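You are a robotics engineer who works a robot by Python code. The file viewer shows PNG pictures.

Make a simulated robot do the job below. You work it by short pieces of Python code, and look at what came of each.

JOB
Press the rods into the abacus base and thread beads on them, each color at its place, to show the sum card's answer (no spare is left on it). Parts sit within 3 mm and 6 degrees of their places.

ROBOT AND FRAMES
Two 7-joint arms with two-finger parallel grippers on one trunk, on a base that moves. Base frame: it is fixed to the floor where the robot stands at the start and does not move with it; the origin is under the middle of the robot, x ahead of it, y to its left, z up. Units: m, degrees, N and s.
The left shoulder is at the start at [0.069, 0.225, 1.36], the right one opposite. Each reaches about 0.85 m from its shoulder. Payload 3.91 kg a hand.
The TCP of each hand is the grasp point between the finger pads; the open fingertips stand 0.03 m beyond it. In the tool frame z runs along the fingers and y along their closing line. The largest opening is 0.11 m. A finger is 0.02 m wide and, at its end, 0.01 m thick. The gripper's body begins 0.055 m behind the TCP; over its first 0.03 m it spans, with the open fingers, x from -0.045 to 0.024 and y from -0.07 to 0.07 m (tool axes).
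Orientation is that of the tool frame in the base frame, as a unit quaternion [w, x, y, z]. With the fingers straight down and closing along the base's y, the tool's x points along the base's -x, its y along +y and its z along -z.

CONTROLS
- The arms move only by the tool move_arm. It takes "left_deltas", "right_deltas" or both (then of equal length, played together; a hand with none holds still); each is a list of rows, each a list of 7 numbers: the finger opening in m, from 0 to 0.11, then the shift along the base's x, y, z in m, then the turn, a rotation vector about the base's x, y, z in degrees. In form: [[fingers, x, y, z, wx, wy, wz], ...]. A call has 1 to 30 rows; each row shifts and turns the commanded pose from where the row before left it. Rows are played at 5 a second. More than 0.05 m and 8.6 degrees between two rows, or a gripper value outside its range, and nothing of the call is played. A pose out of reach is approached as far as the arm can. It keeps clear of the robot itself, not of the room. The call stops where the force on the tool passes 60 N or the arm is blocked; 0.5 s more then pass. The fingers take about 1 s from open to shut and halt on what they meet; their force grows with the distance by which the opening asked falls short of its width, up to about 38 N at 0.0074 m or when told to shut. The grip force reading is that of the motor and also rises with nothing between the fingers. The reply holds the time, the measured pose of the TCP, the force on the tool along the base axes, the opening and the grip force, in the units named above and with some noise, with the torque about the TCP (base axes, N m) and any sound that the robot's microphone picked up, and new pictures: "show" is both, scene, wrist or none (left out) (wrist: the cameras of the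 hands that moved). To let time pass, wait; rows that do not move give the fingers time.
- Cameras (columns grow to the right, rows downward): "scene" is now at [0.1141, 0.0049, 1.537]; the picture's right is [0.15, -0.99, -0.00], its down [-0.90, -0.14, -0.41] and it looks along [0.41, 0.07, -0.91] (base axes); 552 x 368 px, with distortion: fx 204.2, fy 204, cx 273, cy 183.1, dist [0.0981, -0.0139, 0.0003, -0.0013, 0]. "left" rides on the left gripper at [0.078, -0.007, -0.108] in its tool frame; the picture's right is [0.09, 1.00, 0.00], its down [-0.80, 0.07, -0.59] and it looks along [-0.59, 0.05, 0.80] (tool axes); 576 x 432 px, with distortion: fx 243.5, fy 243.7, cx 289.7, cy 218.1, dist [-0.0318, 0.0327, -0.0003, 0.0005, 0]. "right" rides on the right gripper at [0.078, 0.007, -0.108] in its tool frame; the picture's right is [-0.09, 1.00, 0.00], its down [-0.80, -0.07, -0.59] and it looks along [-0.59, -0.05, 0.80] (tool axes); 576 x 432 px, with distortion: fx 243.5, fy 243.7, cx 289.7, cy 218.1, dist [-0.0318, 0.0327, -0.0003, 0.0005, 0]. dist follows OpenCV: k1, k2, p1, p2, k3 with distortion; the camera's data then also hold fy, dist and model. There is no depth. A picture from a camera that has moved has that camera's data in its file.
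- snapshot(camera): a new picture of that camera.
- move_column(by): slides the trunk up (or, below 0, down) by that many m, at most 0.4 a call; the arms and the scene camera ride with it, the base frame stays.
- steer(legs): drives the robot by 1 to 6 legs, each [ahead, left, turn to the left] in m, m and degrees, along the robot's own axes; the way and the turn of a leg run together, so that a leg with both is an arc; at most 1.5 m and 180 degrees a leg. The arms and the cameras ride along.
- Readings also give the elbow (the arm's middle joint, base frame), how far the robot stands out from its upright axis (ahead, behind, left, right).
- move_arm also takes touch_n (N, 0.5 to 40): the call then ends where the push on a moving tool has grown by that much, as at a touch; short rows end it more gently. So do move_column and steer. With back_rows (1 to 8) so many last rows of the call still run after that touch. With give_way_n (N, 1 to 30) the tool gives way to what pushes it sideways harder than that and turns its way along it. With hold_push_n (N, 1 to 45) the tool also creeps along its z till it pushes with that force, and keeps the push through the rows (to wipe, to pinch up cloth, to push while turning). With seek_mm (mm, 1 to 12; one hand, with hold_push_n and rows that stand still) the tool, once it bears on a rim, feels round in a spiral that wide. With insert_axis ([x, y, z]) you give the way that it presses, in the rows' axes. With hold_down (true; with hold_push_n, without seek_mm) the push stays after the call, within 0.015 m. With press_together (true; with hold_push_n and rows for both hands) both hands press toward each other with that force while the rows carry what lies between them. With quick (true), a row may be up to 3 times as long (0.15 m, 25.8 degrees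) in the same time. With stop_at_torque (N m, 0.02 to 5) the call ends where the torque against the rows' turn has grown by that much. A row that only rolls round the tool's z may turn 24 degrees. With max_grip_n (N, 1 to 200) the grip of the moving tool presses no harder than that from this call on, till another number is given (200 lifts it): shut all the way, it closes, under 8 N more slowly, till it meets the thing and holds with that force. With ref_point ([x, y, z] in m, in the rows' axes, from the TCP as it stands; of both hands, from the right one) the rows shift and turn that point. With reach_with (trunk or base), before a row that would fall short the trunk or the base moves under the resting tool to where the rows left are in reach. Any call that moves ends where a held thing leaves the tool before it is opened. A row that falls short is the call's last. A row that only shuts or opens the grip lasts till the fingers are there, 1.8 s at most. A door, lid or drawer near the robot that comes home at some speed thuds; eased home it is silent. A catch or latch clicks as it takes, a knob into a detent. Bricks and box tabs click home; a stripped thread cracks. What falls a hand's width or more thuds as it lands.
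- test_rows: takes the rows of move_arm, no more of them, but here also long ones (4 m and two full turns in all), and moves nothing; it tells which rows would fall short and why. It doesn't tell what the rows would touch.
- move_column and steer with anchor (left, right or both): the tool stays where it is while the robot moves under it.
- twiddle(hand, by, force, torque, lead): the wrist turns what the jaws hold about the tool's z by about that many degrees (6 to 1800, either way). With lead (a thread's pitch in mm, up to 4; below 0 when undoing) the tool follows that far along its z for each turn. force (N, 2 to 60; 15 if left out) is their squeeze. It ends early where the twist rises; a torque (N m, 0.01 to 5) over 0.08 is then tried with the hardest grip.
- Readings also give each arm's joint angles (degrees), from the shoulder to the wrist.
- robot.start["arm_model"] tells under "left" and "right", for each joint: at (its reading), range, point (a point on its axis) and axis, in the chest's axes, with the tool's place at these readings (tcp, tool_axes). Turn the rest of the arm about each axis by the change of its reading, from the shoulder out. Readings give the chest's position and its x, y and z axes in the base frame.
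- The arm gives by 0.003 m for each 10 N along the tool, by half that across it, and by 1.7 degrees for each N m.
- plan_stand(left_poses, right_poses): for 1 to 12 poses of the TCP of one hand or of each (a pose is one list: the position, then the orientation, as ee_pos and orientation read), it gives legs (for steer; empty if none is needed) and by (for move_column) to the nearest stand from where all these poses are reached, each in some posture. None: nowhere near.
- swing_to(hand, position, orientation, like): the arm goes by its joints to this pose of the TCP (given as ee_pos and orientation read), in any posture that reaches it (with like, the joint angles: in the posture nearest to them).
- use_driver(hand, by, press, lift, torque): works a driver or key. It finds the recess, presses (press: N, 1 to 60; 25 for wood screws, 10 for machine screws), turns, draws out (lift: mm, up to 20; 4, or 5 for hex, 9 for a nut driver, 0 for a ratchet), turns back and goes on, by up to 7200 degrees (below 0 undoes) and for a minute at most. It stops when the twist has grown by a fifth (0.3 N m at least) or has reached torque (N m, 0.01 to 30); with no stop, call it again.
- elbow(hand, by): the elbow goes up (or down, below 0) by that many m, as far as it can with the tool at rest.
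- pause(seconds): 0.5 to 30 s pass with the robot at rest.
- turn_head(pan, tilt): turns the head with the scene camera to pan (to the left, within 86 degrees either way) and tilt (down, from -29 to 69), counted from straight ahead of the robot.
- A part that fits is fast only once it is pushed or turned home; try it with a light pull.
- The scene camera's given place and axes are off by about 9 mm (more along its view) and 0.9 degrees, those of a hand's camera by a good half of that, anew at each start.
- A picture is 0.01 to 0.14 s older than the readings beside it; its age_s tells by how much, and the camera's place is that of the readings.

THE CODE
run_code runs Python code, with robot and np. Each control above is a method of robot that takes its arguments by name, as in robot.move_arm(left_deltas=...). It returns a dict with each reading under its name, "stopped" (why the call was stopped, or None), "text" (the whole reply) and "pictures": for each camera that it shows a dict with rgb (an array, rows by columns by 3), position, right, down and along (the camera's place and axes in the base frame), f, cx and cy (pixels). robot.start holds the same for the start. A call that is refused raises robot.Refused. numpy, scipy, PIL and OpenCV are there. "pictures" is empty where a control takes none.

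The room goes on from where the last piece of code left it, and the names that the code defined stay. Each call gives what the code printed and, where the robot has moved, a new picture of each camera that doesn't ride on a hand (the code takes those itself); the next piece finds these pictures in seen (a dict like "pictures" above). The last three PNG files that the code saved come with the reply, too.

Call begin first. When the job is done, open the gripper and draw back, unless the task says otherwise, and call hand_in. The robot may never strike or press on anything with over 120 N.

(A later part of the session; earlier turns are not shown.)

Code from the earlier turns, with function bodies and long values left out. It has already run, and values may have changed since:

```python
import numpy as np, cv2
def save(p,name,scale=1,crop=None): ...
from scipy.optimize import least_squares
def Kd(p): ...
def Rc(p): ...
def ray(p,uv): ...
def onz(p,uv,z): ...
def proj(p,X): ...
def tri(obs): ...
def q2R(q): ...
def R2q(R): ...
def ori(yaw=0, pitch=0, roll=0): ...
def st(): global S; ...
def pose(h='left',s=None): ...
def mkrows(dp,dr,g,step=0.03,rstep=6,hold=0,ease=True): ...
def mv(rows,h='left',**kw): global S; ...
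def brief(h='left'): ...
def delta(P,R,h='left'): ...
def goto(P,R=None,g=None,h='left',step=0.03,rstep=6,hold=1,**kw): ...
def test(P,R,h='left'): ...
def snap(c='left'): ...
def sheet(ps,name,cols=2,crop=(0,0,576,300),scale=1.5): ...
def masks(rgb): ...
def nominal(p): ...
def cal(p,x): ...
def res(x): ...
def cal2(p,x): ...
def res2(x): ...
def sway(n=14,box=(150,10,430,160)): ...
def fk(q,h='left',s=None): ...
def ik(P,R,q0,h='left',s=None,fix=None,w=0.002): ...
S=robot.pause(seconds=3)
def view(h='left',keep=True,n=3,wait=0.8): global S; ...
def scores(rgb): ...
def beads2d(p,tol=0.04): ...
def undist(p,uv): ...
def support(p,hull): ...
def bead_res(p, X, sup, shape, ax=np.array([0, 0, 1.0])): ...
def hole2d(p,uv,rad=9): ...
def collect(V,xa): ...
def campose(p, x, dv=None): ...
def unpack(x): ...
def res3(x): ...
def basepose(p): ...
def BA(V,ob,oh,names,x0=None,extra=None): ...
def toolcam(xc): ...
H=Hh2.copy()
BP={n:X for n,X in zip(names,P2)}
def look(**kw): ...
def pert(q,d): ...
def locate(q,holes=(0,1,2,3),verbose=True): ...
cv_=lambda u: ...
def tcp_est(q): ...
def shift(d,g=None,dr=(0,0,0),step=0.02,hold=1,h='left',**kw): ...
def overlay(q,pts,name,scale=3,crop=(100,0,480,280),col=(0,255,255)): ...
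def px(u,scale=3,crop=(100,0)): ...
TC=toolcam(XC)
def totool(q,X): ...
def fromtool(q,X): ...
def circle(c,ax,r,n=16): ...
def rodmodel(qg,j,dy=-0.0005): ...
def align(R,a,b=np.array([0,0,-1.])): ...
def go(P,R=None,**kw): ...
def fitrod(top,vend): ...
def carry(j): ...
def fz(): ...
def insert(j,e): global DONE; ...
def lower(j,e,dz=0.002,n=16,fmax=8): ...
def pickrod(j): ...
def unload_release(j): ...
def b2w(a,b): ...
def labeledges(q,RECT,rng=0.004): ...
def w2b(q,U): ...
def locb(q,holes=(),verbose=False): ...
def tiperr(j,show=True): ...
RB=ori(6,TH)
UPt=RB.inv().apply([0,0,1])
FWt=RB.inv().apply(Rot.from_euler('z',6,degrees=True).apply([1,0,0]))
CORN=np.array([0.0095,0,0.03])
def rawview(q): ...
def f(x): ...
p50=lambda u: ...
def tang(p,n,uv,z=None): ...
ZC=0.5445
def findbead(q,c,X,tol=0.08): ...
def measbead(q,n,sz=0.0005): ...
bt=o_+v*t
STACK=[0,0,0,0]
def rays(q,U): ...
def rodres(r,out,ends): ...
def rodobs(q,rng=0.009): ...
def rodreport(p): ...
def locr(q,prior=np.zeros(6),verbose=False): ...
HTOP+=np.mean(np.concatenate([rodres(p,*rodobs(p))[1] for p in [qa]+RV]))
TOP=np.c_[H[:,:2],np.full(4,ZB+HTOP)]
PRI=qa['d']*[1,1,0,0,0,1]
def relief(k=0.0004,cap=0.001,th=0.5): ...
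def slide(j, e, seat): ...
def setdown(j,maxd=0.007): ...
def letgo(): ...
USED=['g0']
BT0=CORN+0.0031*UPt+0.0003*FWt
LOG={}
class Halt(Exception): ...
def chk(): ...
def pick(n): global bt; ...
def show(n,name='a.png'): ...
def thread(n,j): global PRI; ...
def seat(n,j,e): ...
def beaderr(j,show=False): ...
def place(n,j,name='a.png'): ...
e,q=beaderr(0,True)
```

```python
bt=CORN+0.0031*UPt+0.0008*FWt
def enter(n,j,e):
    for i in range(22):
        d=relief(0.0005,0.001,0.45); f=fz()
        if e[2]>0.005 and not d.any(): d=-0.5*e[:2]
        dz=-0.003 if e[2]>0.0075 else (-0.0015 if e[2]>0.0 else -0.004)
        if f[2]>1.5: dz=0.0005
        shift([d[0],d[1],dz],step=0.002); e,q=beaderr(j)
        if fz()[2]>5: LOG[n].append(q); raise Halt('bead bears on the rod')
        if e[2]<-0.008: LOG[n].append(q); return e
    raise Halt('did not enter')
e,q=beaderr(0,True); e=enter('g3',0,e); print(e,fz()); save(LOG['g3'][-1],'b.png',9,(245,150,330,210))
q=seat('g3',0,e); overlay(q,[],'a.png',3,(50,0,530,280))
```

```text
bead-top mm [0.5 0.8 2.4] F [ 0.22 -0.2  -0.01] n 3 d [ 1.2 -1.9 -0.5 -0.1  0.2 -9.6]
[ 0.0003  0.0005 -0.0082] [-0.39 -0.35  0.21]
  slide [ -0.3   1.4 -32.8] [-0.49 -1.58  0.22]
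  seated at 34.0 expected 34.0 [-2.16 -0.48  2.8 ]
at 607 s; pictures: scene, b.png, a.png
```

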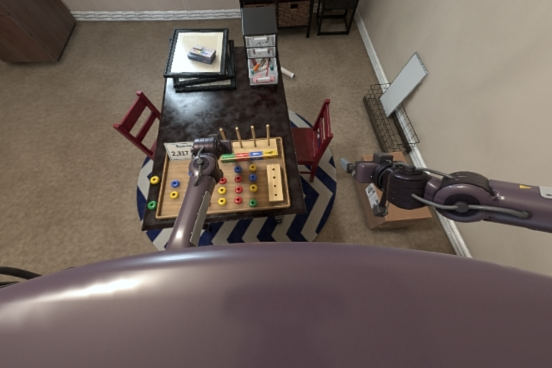

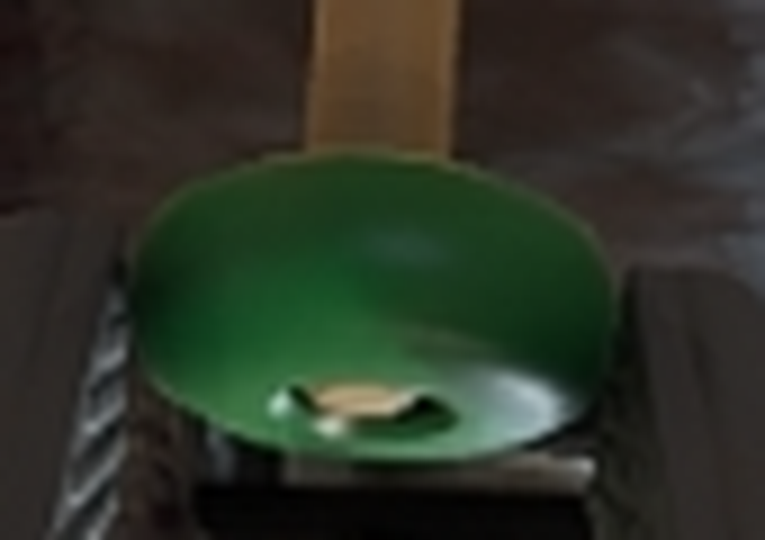

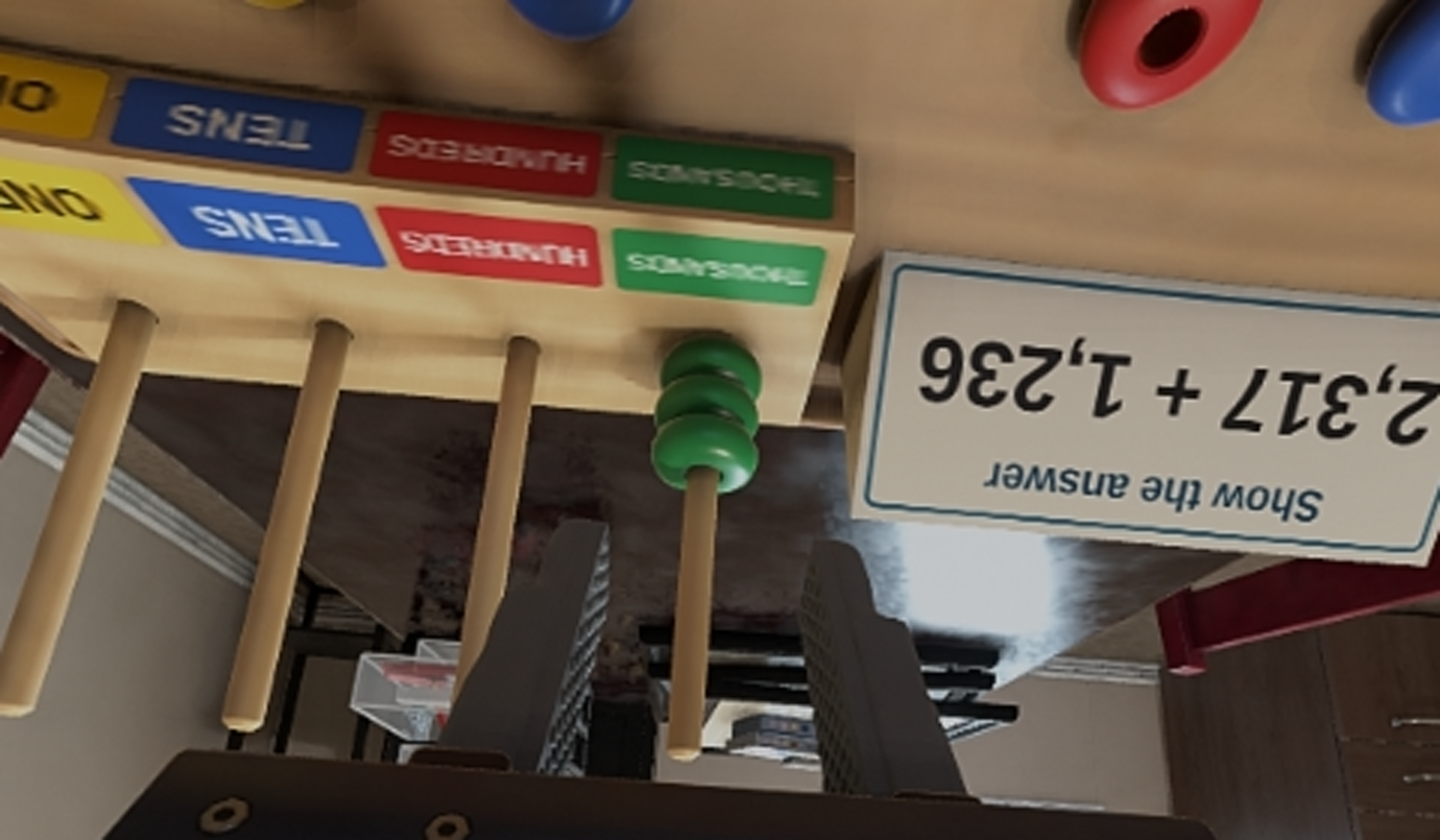

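```python
def pick(n):
    global bt
    X0=np.r_[BP[n][:2],ZC]
    goto(X0+[0,0,0.06]-RB.apply(BT0),RB,g=0.048); chk()
    qh=look(); LOG[n]=[qh]; X,r_=measbead(qh,n); dX=X-X0-[0.001,0,0]; print(n,'seen at',np.round(dX*1000,1),'q',S['left_joint angles'])
    if np.linalg.norm(dX[:2])>0.004: raise Halt('bead not where expected')
    Xw=X0+np.r_[dX[:2]*0.1,0]; Xrel=X0+np.r_[dX[:2]*0.4,0]
    shift(Xrel+[0,0,0.02]-fromtool(qh,BT0),step=0.015); chk(); q=look(n=1,wait=0.6)
    d=Xw+[0,0,0.004]-fromtool(q,BT0); shift(d*[0.6,0.6,1],step=0.006,touch_n=4); chk(); q=look(n=1,wait=0.6)
    k=findbead(q,n[0],X0); k=k[k[:,1]>proj(q,X0)[0,1]-6]; uc=(k[:,0].min()+k[:,0].max())/2; u0=proj(TC,totool(q,Xw)*[1,0,1])[0,0]; dy=(uc-u0)/243.5*0.152
    d=Xw-fromtool(q,BT0); 
    if np.ptp(k[:,0])<48 or np.ptp(k[:,0])>57: print('  width px',np.ptp(k[:,0]),dy); dy=d[1]
    if abs(dy)>0.004: raise Halt('off centre')
    shift([0.6*d[0],dy,0]); shift([0,0,-0.010],step=0.001,touch_n=2)
    if not S['stopped']: raise Halt('no touch')
    shift([0,0,0.0005]); q0=look(n=1,wait=0.6)
    if fromtool(q0,CORN)[2]>0.5435: raise Halt('touch too high')
    mv([[0.04,0,0,0,0,0,0]],max_grip_n=25); mv([[0.0,0,0,0,0,0,0]]*4); qg=look(); fg=fz()
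    b=(totool(q0,Xw)+totool(qg,Xw))/2; fw=(b-CORN)@FWt; bt=CORN+0.0031*UPt+(0.7*fw+0.3*0.0006)*FWt
    shift([0,0,0.025],step=0.01,hold=0); shift([0,0,0.06]); q=look(); LOG[n]=[qh,qg,q]
    print('  held',S['left_grip_width'],S['left_finger_force'],'fw',round(fw*1000,1),'F at grip',fg,'corner z',round(fromtool(q0,CORN)[2],4))
    if not 0.031<S['left_grip_width']<0.036: raise Halt('bad grip')
    USED.append(n)
def thread(n,j):
    global PRI
    xa_=TOP[j]+[-0.088,-0.009,0.024]
    p,_=pose()
    goto(np.r_[np.minimum(p[0],0.585),(p[1]+xa_[1])/2,0.735],RB,hold=0); chk()
    goto(xa_-RB.apply(bt),RB); chk(); qa=locb(look()); PRI=qa['d']*[0.7,0.7,0,0,0,1]+PRI*[0.3,0.3,0,0,0,0]; print('  base',np.round(qa['d'],1))
    LOG[n].append(qa)
    shift(TOP[j]+[0,0,0.022]-fromtool(qa,bt),step=0.025); chk(); e,q=beaderr(j)
    if q['n']<2 or np.linalg.norm(e[:2])>0.006: raise Halt('rods not found')
    shift([-e[0],-e[1],-(e[2]-0.0125)],step=0.005); e,q=beaderr(j)
    for i in range(2):
        if np.linalg.norm(e[:2])>0.0009: shift([-0.7*e[0],-0.7*e[1],0]); e,q=beaderr(j)
    LOG[n].append(q)
    return enter(n,j,e)
place('r0',1)
```

```text
r0 seen at [0.7 1.6 0.1] q [-1.6, 2.3, 9.1, 78.8, -7.2, -39.9, 3.4]
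STOP: stopped in row 8 (left hand): the force on the tool changed by as much as was asked; the commanded pose now lies on the row's line, as far along as the tool got
  held 0.0341 22.2 fw -0.0 F at grip [0.09 0.09 0.17] corner z 0.5409
  base [  0.7  -0.6  -0.9   0.    0.5 -11.2]
  on rod [  0.7   0.2 -10.8] [-0.15 -0.54  0.  ]
  seated at 5.9 expected 6.0 [-0.19 -0.06  1.84]
at 666 s; pictures: scene, a.png
```

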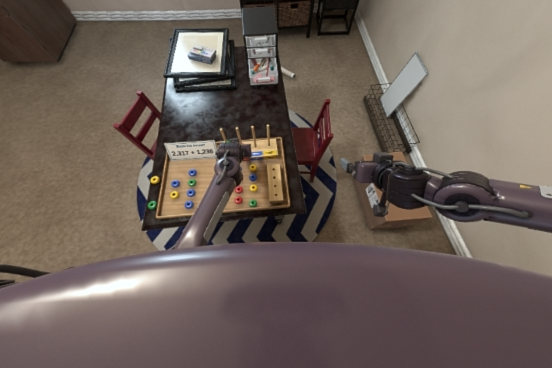

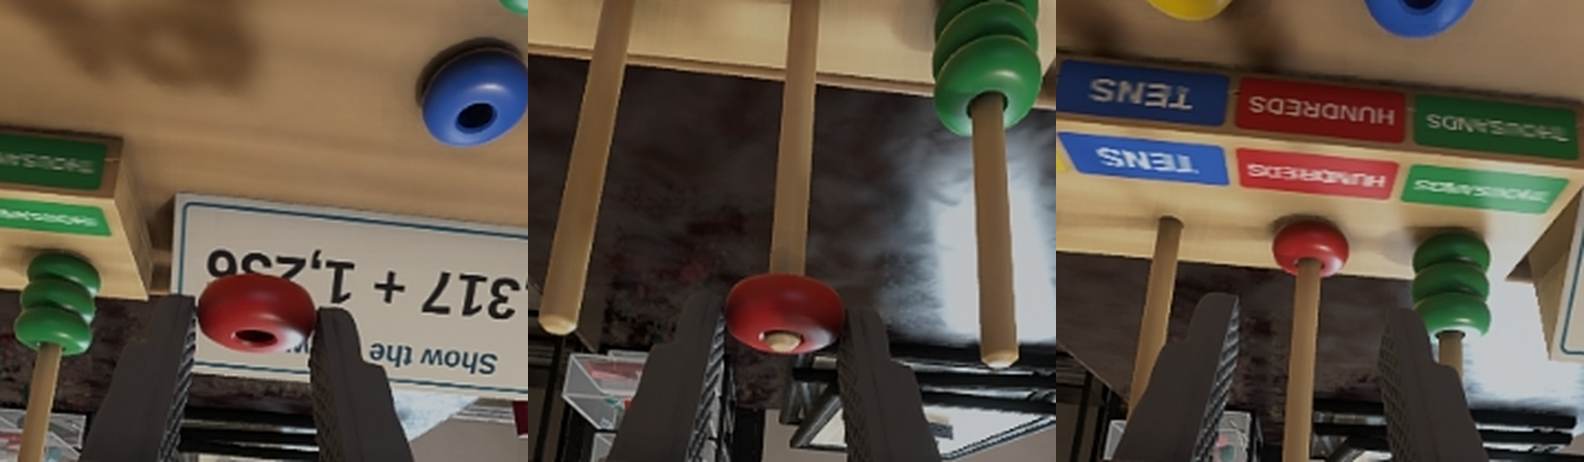

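```python
place('r2',1,'a.png') and place('r1',1,'b.png'); print(STACK)
```

```text
r2 seen at [0.2 0.6 0.1] q [-10.7, 4.1, -4.9, 88.6, 3.6, -41.0, 7.8]
STOP: stopped in row 9 (left hand): the force on the tool changed by as much as was asked; the commanded pose now lies on the row's line, as far along as the tool got
  held 0.0336 21.8 fw -0.4 F at grip [0.33 0.04 1.02] corner z 0.5408
  base [  0.1   0.3  -1.3   0.3   0.4 -11.5]
  bead-top mm [ 0.2 -0.2 -2.4] F [-1.61  0.85  0.16] n 3 d [  0.1  -1.2  -0.9  -0.    0.3 -11.5]
  on rod [-0.6  0.3 -9.5] [ 0.25  0.   -0.05]
  slide [ -0.3   1.5 -34.9] [ 0.08 -1.63  0.4 ]
  seated at 19.4 expected 20.0 [-0.37 -0.59  1.85]
r1 seen at [ 0.1  0.9 -0. ] q [-7.5, 0.9, -15.5, 85.0, 16.5, -40.2, 4.6]
STOP: stopped in row 9 (left hand): the force on the tool changed by as much as was asked; the commanded pose now lies on the row's line, as far along as the tool got
  held 0.0341 22.0 fw 0.3 F at grip [ 0.16 -0.01  2.26] corner z 0.5413
  base [ -0.4  -0.1  -0.4   0.2   0.3 -11.2]
  bead-top mm [ 0.2 -0.3  3.9] F [-1.77  0.23  3.2 ] n 4 d [ -0.1  -0.6   0.   -0.2  -0.  -11.8]
  bead-top mm [ 0.3  0.  -2.9] F [-1.45  0.31  1.83] n 4 d [ -0.8  -0.5  -3.3   0.2   0.2 -11.4]
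  on rod [-1.2 -0.  -9.6] [ 0.03 -0.31 -0.12]
  seated at 33.8 expected 34.0 [0.28 0.59 0.91]
[3, 3, 0, 0]
at 781 s; pictures: scene, a.png, b.png
```

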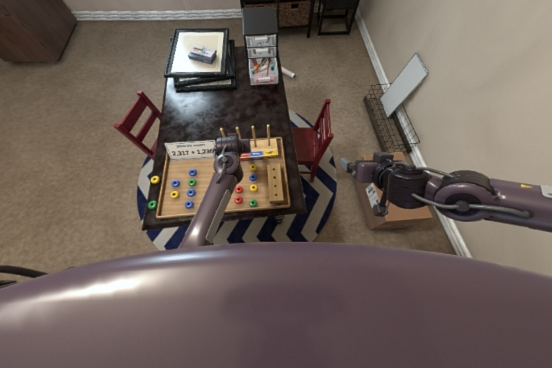

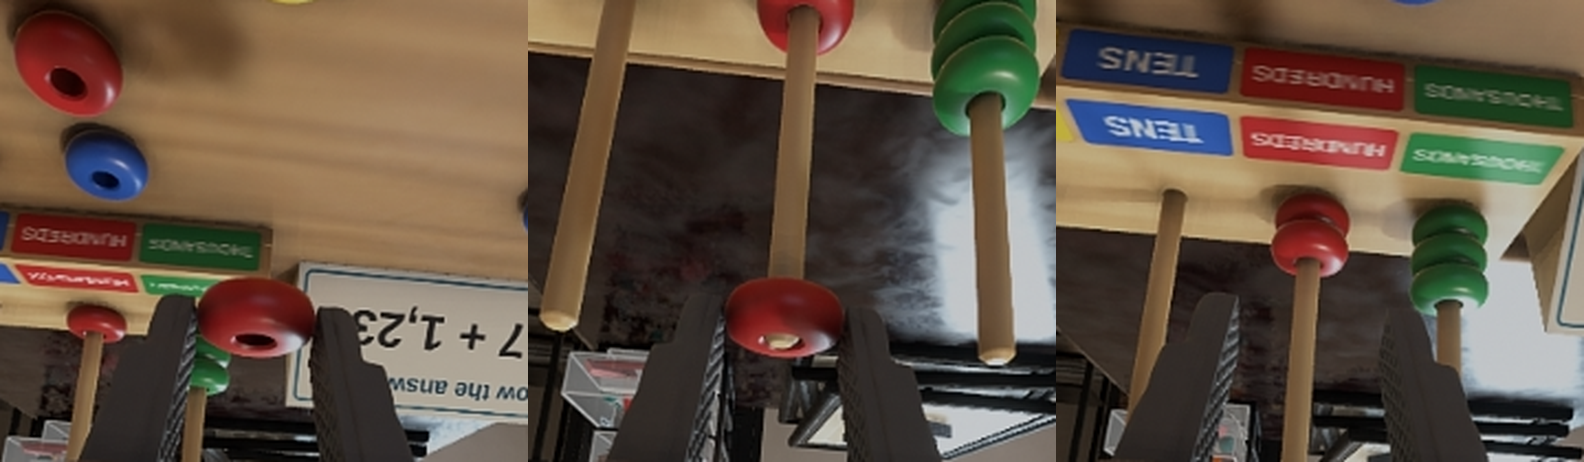

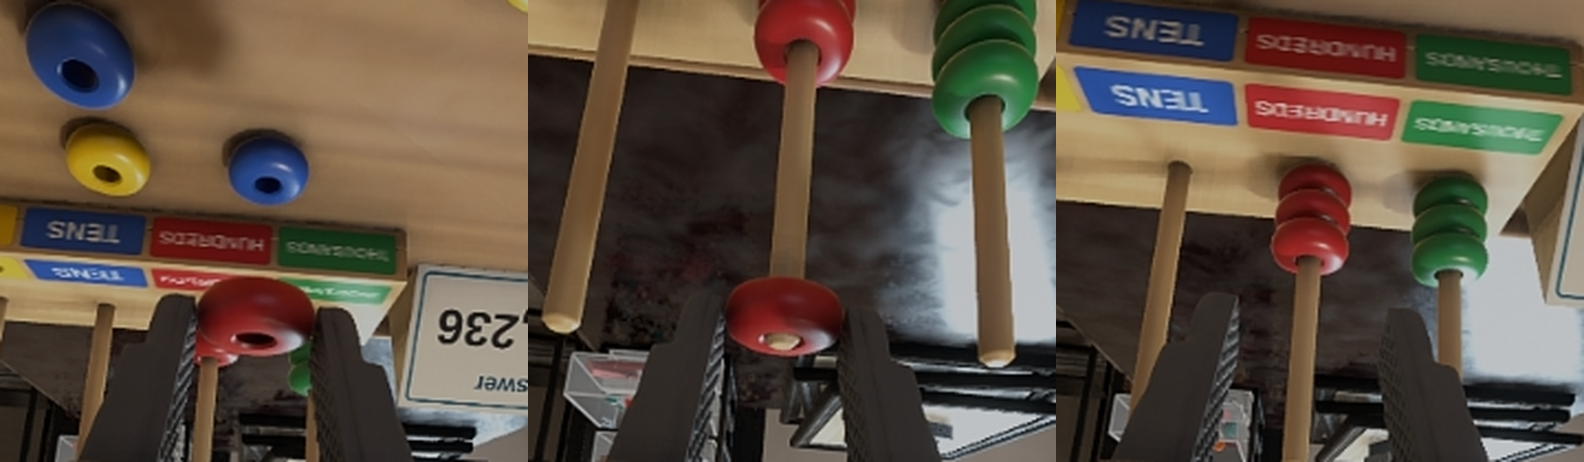

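```python
_pick=pick
def pick(n):
    global bt
    _pick(n); bt=bt+0.0006*FWt
place('r3',1,'a.png') and place('r4',1,'b.png'); print(STACK)
```

```text
r3 seen at [ 1.6 -0.3  0.1] q [-17.1, -0.1, -15.0, 93.4, 18.4, -38.6, 1.2]
STOP: stopped in row 8 (left hand): the force on the tool changed by as much as was asked; the commanded pose now lies on the row's line, as far along as the tool got
  held 0.0336 21.6 fw -0.2 F at grip [0.04 0.02 1.96] corner z 0.5404
  base [ -0.    0.3  -1.2   0.5   0.4 -10.4]
  on rod [-0.5  0.6 -9.9] [-0.28  0.33 -0.15]
  seated at 48.1 expected 48.0 [-0.44  0.07  1.86]
r4 seen at [-0.2 -0.2 -0.1] q [-25.7, -2.4, -13.9, 99.1, 19.0, -35.8, -3.0]
STOP: stopped in row 9 (left hand): the force on the tool changed by as much as was asked; the commanded pose now lies on the row's line, as far along as the tool got
  held 0.0341 22.1 fw -0.2 F at grip [ 0.15 -0.07  0.13] corner z 0.5419
  base [  1.1  -0.6  -0.3   0.1   0.1 -10.2]
  on rod [-0.5 -0.1 -9.6] [0.75 0.25 0.16]
  seated at 61.5 expected 62.0 [-0.56  0.2   2.45]
[3, 5, 0, 0]
at 890 s; pictures: scene, a.png, b.png
```

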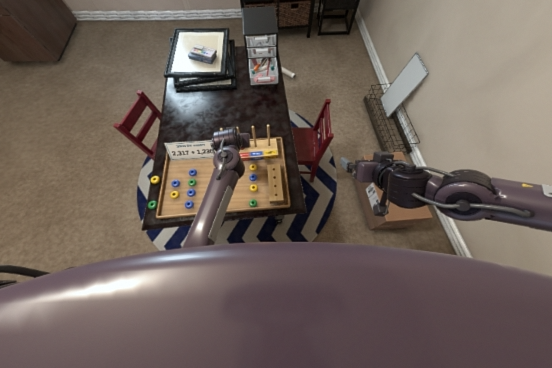

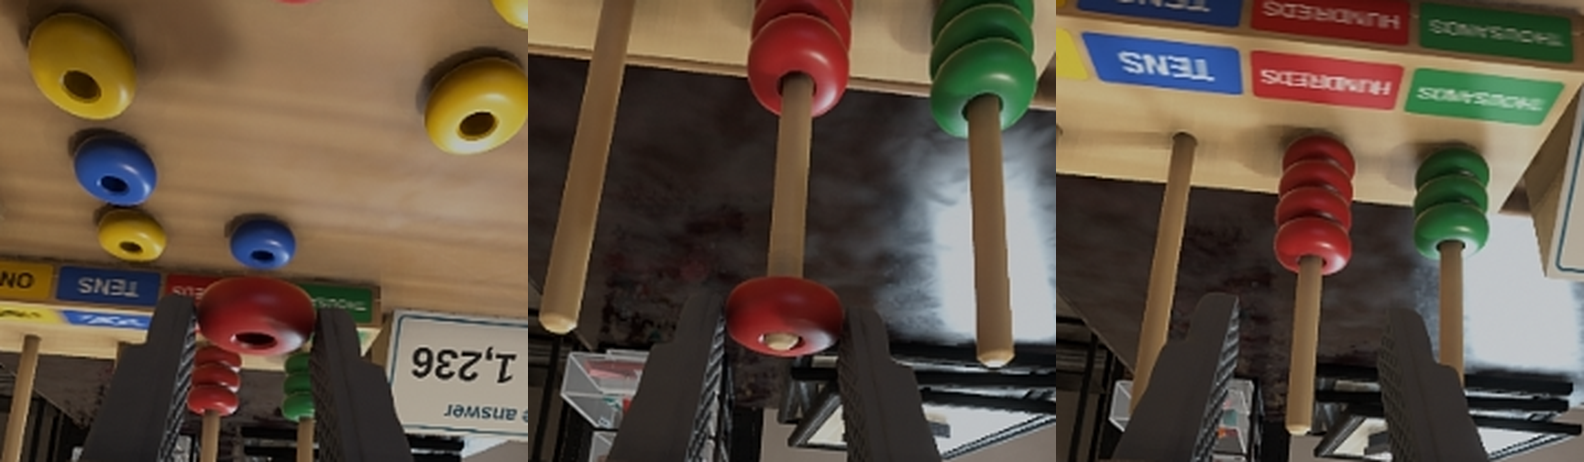

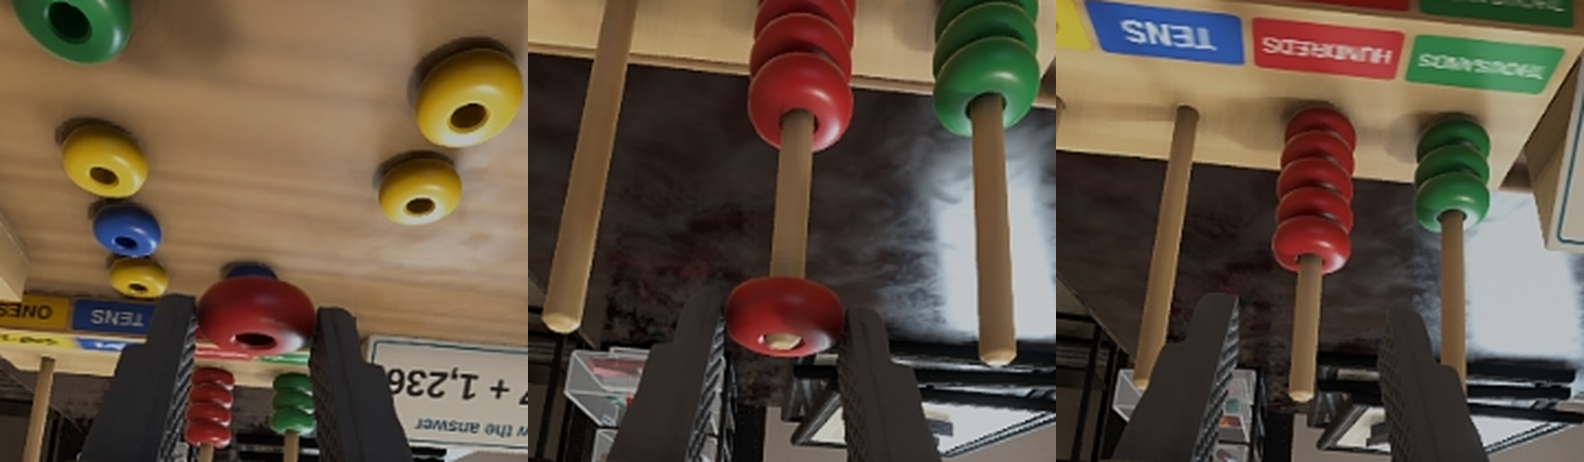

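```python
place('b0',2,'a.png') and place('b2',2,'b.png'); print(STACK)
```

```text
b0 seen at [ 2.1 -0.1  0. ] q [0.7, -5.9, -7.2, 76.1, 14.3, -39.3, -2.8]
STOP: stopped in row 8 (left hand): the force on the tool changed by as much as was asked; the commanded pose now lies on the row's line, as far along as the tool got
  held 0.0339 21.9 fw 0.4 F at grip [-0.01  0.07  0.  ] corner z 0.5413
  base [ -0.7   1.   -1.4   0.2   0.4 -12.1]
  bead-top mm [ 0.2  0.5 -6.6] F [ 1.3  -0.4   0.61] n 3 d [ -0.6  -0.7  -6.4   0.1   0.3 -12.1]
  bead-top mm [ 0.2  0.1 -8.2] F [ 1.   -0.23  0.55] n 3 d [ -0.9  -0.8  -0.1  -0.2   0.1 -12.1]
  on rod [ 0.2  0.1 -8.2] [ 1.   -0.23  0.55]
  seated at 6.1 expected 6.0 [-2.72  1.54  5.04]
b2 seen at [ 0.5 -0.2 -0.1] q [-1.2, 1.0, -28.6, 79.5, 24.8, -42.1, 9.8]
STOP: stopped in row 9 (left hand): the force on the tool changed by as much as was asked; the commanded pose now lies on the row's line, as far along as the tool got
  held 0.0339 22.2 fw -0.4 F at grip [0.06 0.03 0.01] corner z 0.54
  base [ 1.6 -1.2 -1.7 -0.   0.4 -9.5]
  bead-top mm [-0.4  0.5 -1. ] F [ 1.02 -1.09  0.49] n 3 d [ 1.1 -2.6 -0.  -0.2 -0.  -9.7]
  bead-top mm [ 0.1 -0.8 -8.9] F [0.39 1.15 0.03] n 3 d [  1.2  -3.2  -0.   -0.1  -0.  -11.4]
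  on rod [ 0.1 -0.8 -8.9] [0.39 1.15 0.03]
  seated at 19.2 expected 20.0 [-0.09 -0.28  0.05]
[3, 5, 2, 0]
at 1006 s; pictures: scene, a.png, b.png
```

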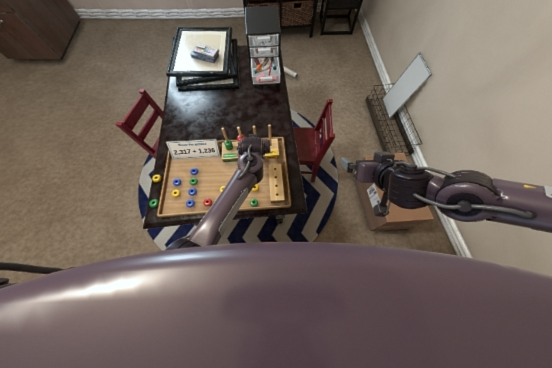

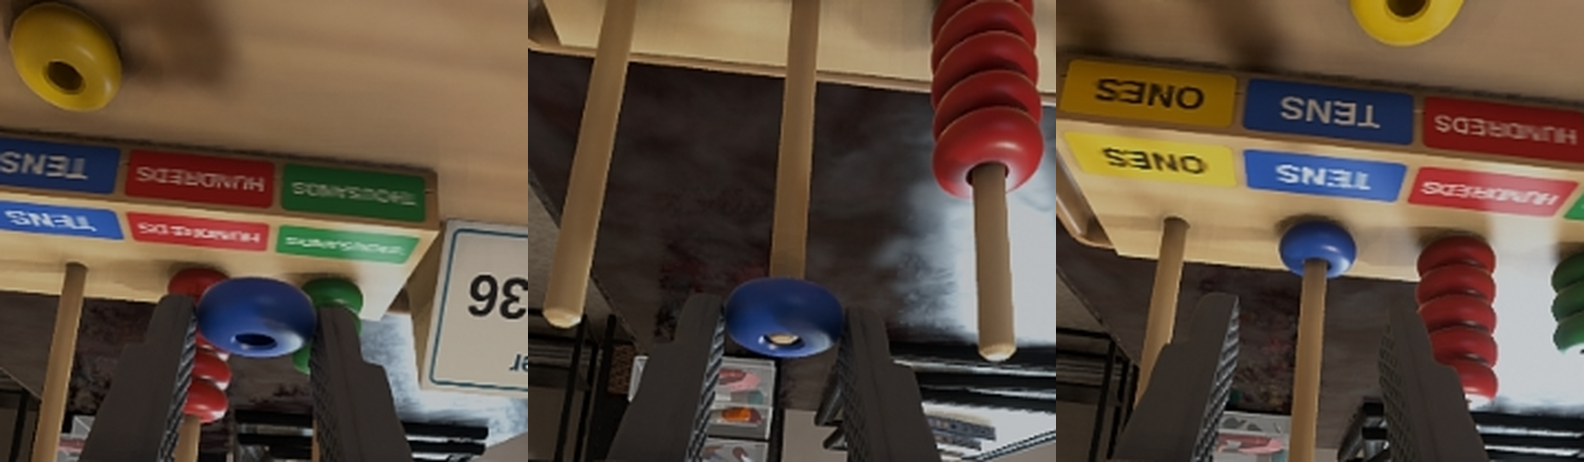

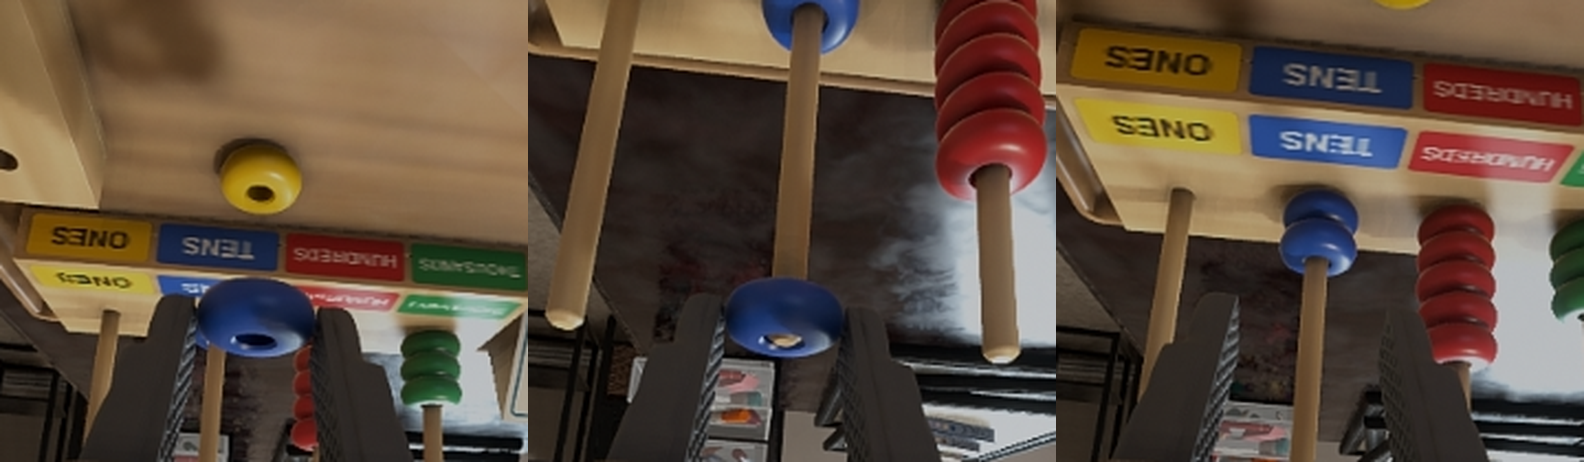

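```python
def locr(q,prior=np.zeros(6),verbose=False):
    r=pert(q,prior/1000)
    for it in range(2):
        out,ends=rodobs(r)
        if len(out)<5: print('few rod edges',len(out)); r['d']=prior; r['n']=0; return r
        r2=rodres(pert(q,prior/1000),out,ends)[1]; ends=[e for e,x in zip(ends,r2) if abs(x)<0.0025]
        J=np.array([o[0] for o in out]); wt=np.array([1/np.sqrt((J==j).sum()) for j in J])
        def f(d):
            r1,r2=rodres(pert(q,d/1000),out,ends); return np.r_[r1/0.00015*wt,r2/0.0004,(d-prior)/np.r_[1.0,1.5,0.6,1.2,1.2,2]]
        o=least_squares(f,prior,loss='soft_l1'); r=pert(q,o.x/1000)
    r['d']=o.x; r['n']=len(set(J))
    return r
def pick(n):
    global bt
    _pick(n); bt=bt+0.0003*FWt
place('b1',2,'a.png') and place('b4',2,'b.png') and place('b5',2,'c.png'); print(STACK)
```

```text
b1 seen at [-1.1  0.9 -0.2] q [0.7, 10.0, 12.6, 73.7, -17.5, -37.2, 9.9]
STOP: stopped in row 7 (left hand): the force on the tool changed by as much as was asked; the commanded pose now lies on the row's line, as far along as the tool got
  held 0.034 22.3 fw -0.6 F at grip [-0.32  0.27  0.03] corner z 0.5418
  base [ 1.3 -2.2 -0.9 -0.1  0.4 -8.2]
  bead-top mm [ 0.1 -0.2  3.9] F [1.37 0.08 2.17] n 3 d [ 1.  -2.1  0.  -0.2  0.  -9.2]
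  on rod [ 1.  -0.5 -9.9] [0.3  0.02 0.07]
  slide [  0.3   1.4 -34.3] [ 1.07 -0.17  0.05]
  seated at 34.7 expected 34.0 [-2.6   0.92  5.1 ]
b4 seen at [ 0.7 -0.6 -0.1] q [-18.7, 15.7, 7.9, 91.6, -16.4, -34.4, 21.2]
STOP: stopped in row 8 (left hand): the force on the tool changed by as much as was asked; the commanded pose now lies on the row's line, as far along as the tool got
  held 0.0341 22.4 fw -0.9 F at grip [0.38 0.18 0.77] corner z 0.5413
  base [ 1.7 -2.9 -1.1 -0.1  0.3 -7.7]
  bead-top mm [ 0.5 -0.8  4.1] F [0.59 0.87 3.59] n 3 d [ 1.3 -2.  -0.  -0.1  0.  -9.3]
  bead-top mm [ 0.5 -0.7  4. ] F [1.29 0.86 2.56] n 3 d [ 1.3 -2.1  0.  -0.1  0.  -8.9]
  on rod [ 1.3  0.3 -9.6] [ 0.03 -0.13 -0.15]
  slide [  2.3   0.6 -34. ] [ 1.25 -0.39  0.65]
  slide [  2.5   0.9 -81.8] [-0.47 -1.16  0.12]
  seated at 48.4 expected 48.0 [-0.49  0.26  3.26]
b5 seen at [-0.2  0.6 -0.1] q [-28.6, 17.8, 7.7, 98.3, -14.5, -31.7, 24.2]
STOP: stopped in row 8 (left hand): the force on the tool changed by as much as was asked; the commanded pose now lies on the row's line, as far along as the tool got
  held 0.0339 22.5 fw 0.4 F at grip [ 0.07 -0.98  1.97] corner z 0.5414
  base [ 0.9 -1.6 -1.1  0.   0.4 -9.6]
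  on rod [ 0.8  0.5 -8.8] [ 0.9  -0.29 -0.08]
  seated at 62.0 expected 62.0 [-0.15  0.25  3.57]
[3, 5, 5, 0]
at 1185 s; pictures: scene, a.png, b.png, c.png
```

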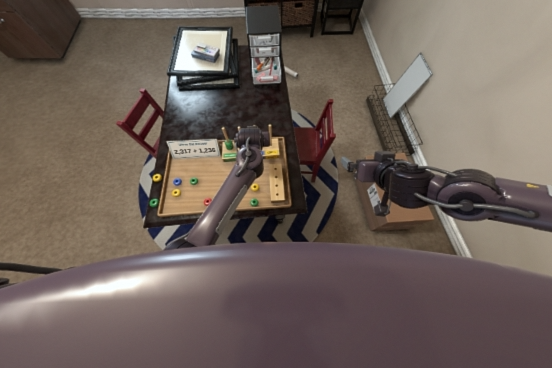

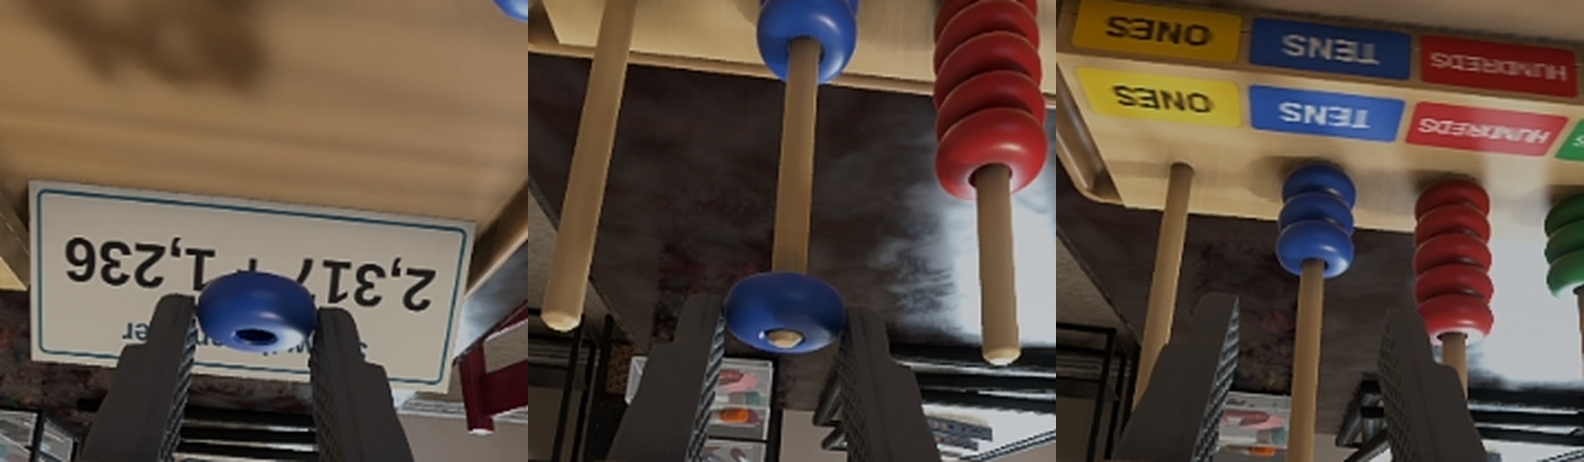

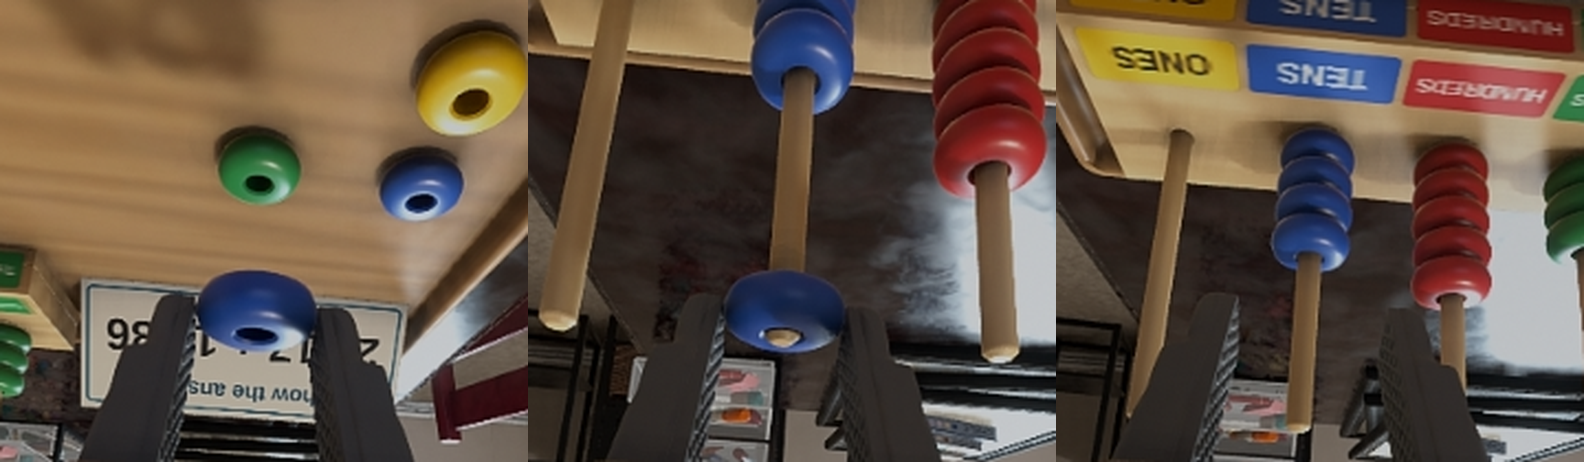

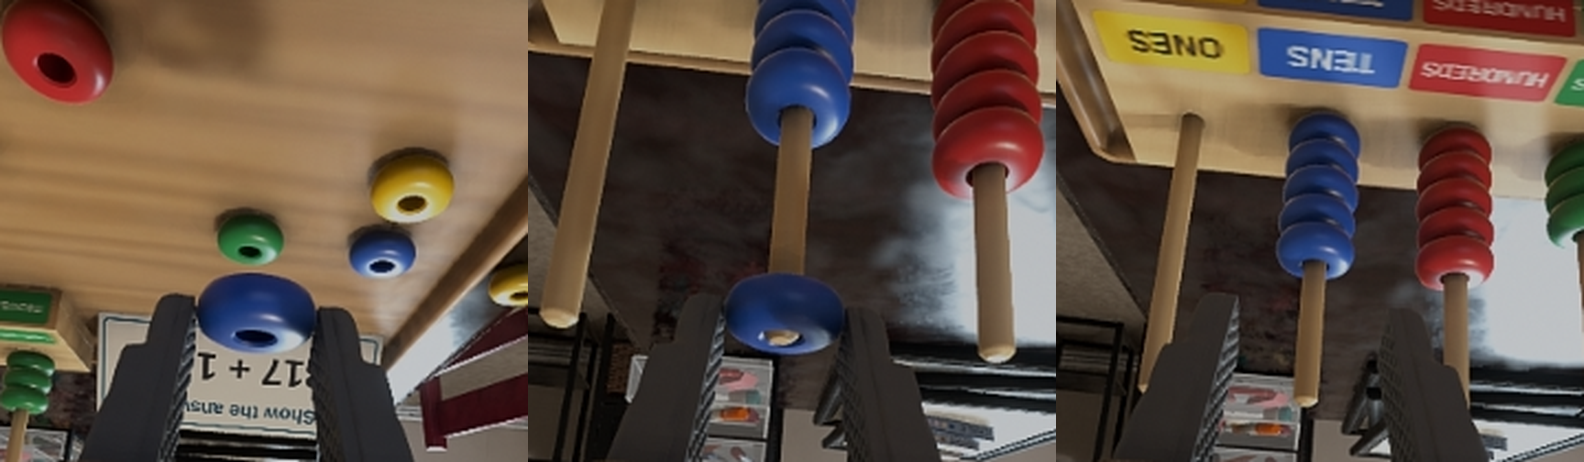

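```python
place('y1',3,'a.png'); print(STACK)
```

```text
y1 seen at [ 1.3 -0.2  0.1] q [6.7, -3.4, -23.4, 69.8, 21.3, -40.7, 8.2]
STOP: stopped in row 8 (left hand): the force on the tool changed by as much as was asked; the commanded pose now lies on the row's line, as far along as the tool got
  held 0.034 21.9 fw 0.6 F at grip [-0.18  0.01  0.08] corner z 0.5409
  base [ 0.6  0.1 -1.2  0.1  0.5 -9.9]
  bead-top mm [-0.3 -0.3  4.6] F [-1.33 -0.79  0.86] n 2 d [ 0.2 -2.  -0.3 -0.3  0.2 -9.9]
  bead-top mm [-0.  -0.5  4.2] F [-1.64  0.81  3.81] n 2 d [  0.5  -2.   -0.5  -0.5   0.2 -10.1]
  on rod [-1.7  0.3 -9.9] [-0.17  0.17  0.36]
  slide [  -1.7    2.6 -106.3] [ 0.51 -1.19  0.29]
  ! left hand out of reach, approached as far as the arm can: row 2 (row 2: the arm is stretched; short by 0.005 m and 0.0 degrees)
  slide [  -1.7    2.3 -109.9] [ 2.62 -1.91  1.2 ]
  ! left hand out of reach, approached as far as the arm can: row 2 (row 2: the arm is stretched; short by 0.006 m and 0.0 degrees)
  slide [  -3.4    2.1 -109.3] [ 1.61 -2.38  1.13]
  ! left hand out of reach, approached as far as the arm can: row 2 (row 2: the arm is stretched; short by 0.004 m and 0.0 degrees)
  slide [  -4.     2.  -110.4] [ 2.79 -2.29  0.95]
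  ! left hand out of reach, approached as far as the arm can: row 2 (row 2: the arm is stretched; short by 0.004 m and 0.0 degrees)
  slide [  -6.     2.1 -112.7] [ 1.8  -2.27  0.29]
  ! left hand out of reach, approached as far as the arm can: row 2 (row 2: the arm would meet the robot's body; short by 0.003 m and 0.0 degrees)
  slide [  -6.1    2.2 -112.7] [ 1.79 -1.74 -0.29]
  ! left hand out of reach, approached as far as the arm can: row 2 (row 2: the arm is stretched; short by 0.004 m and 0.0 degrees)
  slide [  -5.9    2.3 -112.3] [ 2.32 -2.01  0.79]
  ! left hand out of reach, approached as far as the arm can: row 2 (row 2: the arm is stretched; short by 0.005 m and 0.0 degrees)
  slide [  -6.4    2.8 -114. ] [ 2.62 -1.99  1.05]
  ! left hand out of reach, approached as far as the arm can: row 2 (row 2: the arm is stretched; short by 0.005 m and 0.0 degrees)
  slide [  -7.7    2.8 -115.8] [ 2.88 -2.22  1.07]
  ! left hand out of reach, approached as far as the arm can: row 2 (row 2: the arm is stretched; short by 0.004 m and 0.0 degrees)
  slide [  -7.9    2.9 -116. ] [ 2.66 -2.21  0.86]
STOP: stopped in row 2 (left hand): the arm was blocked (arm near the robot's body); the commanded pose is now the measured one
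  slide [  -7.5    3.4 -115.7] [ 0.73 -2.49  0.03]
HALT stuck on the way down
left t 1244.2 p [ 0.6855 -0.1596  0.6109] z [ 0.6123  0.064  -0.7881] F [-0.1, -1.9, 0.3] T [-0.07, 0.0, -0.06] w 0.0317 gf 20.9 q [46.1, -13.8, -62.3, 10.0, -0.7, -27.3, 66.4]
[3, 5, 5, 0]
at 1245 s; pictures: scene, a.png
```

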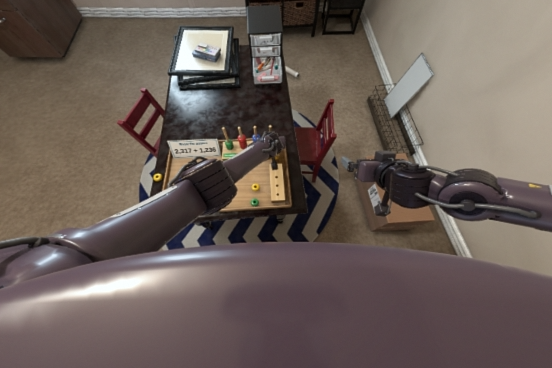

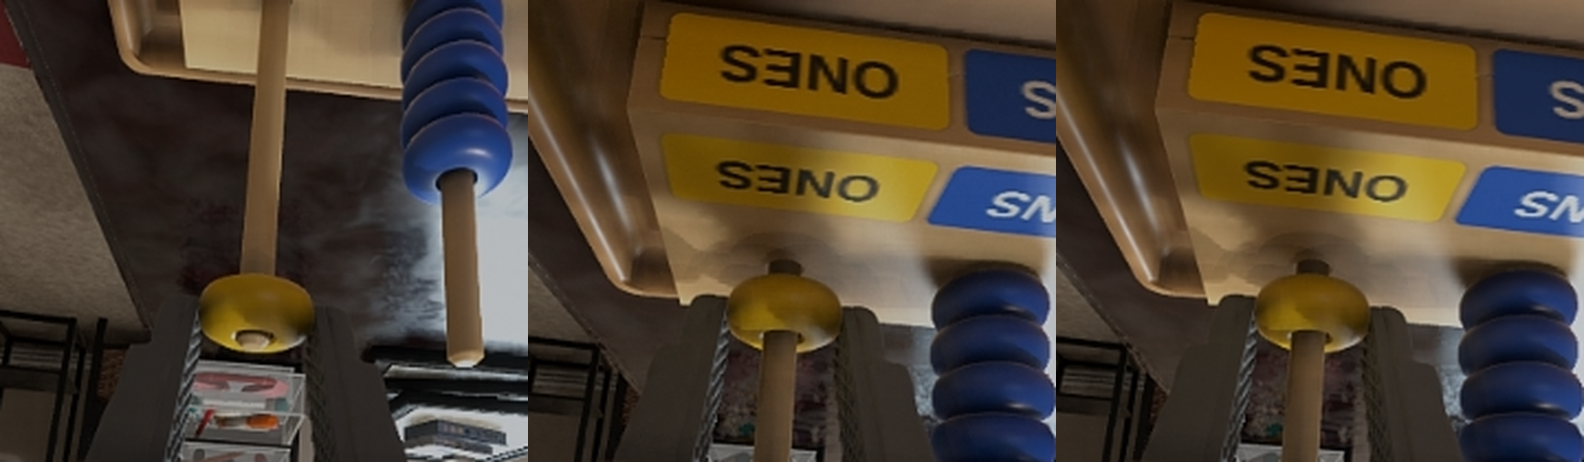

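```python
print(S['text'])
letgo(); STACK[3]=1; brief(); q=look(); overlay(q,np.r_[H],'a.png',3,(50,0,530,280))
go([0.58,-0.08,0.72],RB); q=look(); overlay(q,np.r_[H,TOP],'b.png',3,(50,0,530,280)); print(S['text'])
```

```text
clock: 1245.0
left_ee_pos: [0.6855, -0.1596, 0.6109]
left_orientation: [0.325, -0.049, 0.944, 0.017]
left_contact_force: [0.3, -2.5, -0.9]
left_mean force: [0.24, -2.14, 0.21]
left_torque: [-0.07, 0.0, -0.03]
left_grip_width: 0.0317
left_finger_force: 21.1
left_joint angles: [46.2, -13.8, -62.3, 10.0, -0.7, -27.3, 66.4]
left_elbow: [0.3159, -0.053, 0.9756]
right_ee_pos: [0.4597, -0.4523, 0.8356]
right_orientation: [0.389, -0.017, 0.921, 0.011]
right_contact_force: [-0.6, 0.4, -0.5]
right_mean force: [-0.05, 0.26, 0.08]
right_torque: [-0.01, 0.0, 0.01]
right_grip_width: 0.1099
right_finger_force: 0.1
right_joint angles: [84.7, 83.3, -127.3, 134.9, -3.7, -50.6, 97.0]
right_elbow: [0.1752, -0.7163, 1.1531]
trunk travel left (down, up): [-0.664, 0.276]
robot x, y, heading: [0.0321, -0.1998, 2.7]
stands out: [0.68, 0.267, 0.277, 0.606]
chest position: [0.0271, -0.2164, 1.1709]
chest axes: [[0.9989, 0.0471, 0.0062], [-0.0472, 0.9988, 0.013], [-0.0056, -0.0132, 0.9999]]
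head pan, tilt: [-0.1, 64.9]
stops so far: 1
left t 1251.2 p [ 0.6173 -0.1685  0.6752] z [ 0.614   0.0615 -0.7869] F [0.6, 0.2, -1.2] T [-0.02, 0.01, 0.0] w 0.0426 gf 0.0 q [31.8, 10.2, -62.7, 66.2, 2.1, -55.6, 64.5]
clock: 1255.1
left_ee_pos: [0.5813, -0.0797, 0.7187]
left_orientation: [0.322, -0.052, 0.945, 0.017]
left_contact_force: [-1.2, 0.3, -0.7]
left_mean force: [-0.18, -0.06, 0.44]
left_torque: [-0.01, -0.02, -0.01]
left_grip_width: 0.0426
left_finger_force: 0.2
left_joint angles: [22.3, 26.8, -51.9, 89.5, -5.9, -60.5, 65.0]
left_elbow: [0.1996, 0.1543, 0.9195]
right_ee_pos: [0.4606, -0.4535, 0.835]
right_orientation: [0.387, -0.016, 0.922, 0.01]
right_contact_force: [0.8, -0.2, 0.4]
right_mean force: [-0.15, 0.0, 0.15]
right_torque: [0.01, 0.0, 0.0]
right_grip_width: 0.1099
right_finger_force: 0.0
right_joint angles: [84.6, 83.2, -127.3, 134.5, -3.6, -50.2, 97.0]
right_elbow: [0.1788, -0.7188, 1.1549]
trunk travel left (down, up): [-0.664, 0.276]
robot x, y, heading: [0.0322, -0.1998, 2.6]
stands out: [0.58, 0.267, 0.416, 0.605]
chest position: [0.0259, -0.2136, 1.1703]
chest axes: [[0.9989, 0.0455, 0.0073], [-0.0456, 0.9989, 0.0115], [-0.0068, -0.0118, 0.9999]]
head pan, tilt: [-0.1, 64.9]
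stops so far: 1
at 1255 s; pictures: scene, a.png, b.png
```

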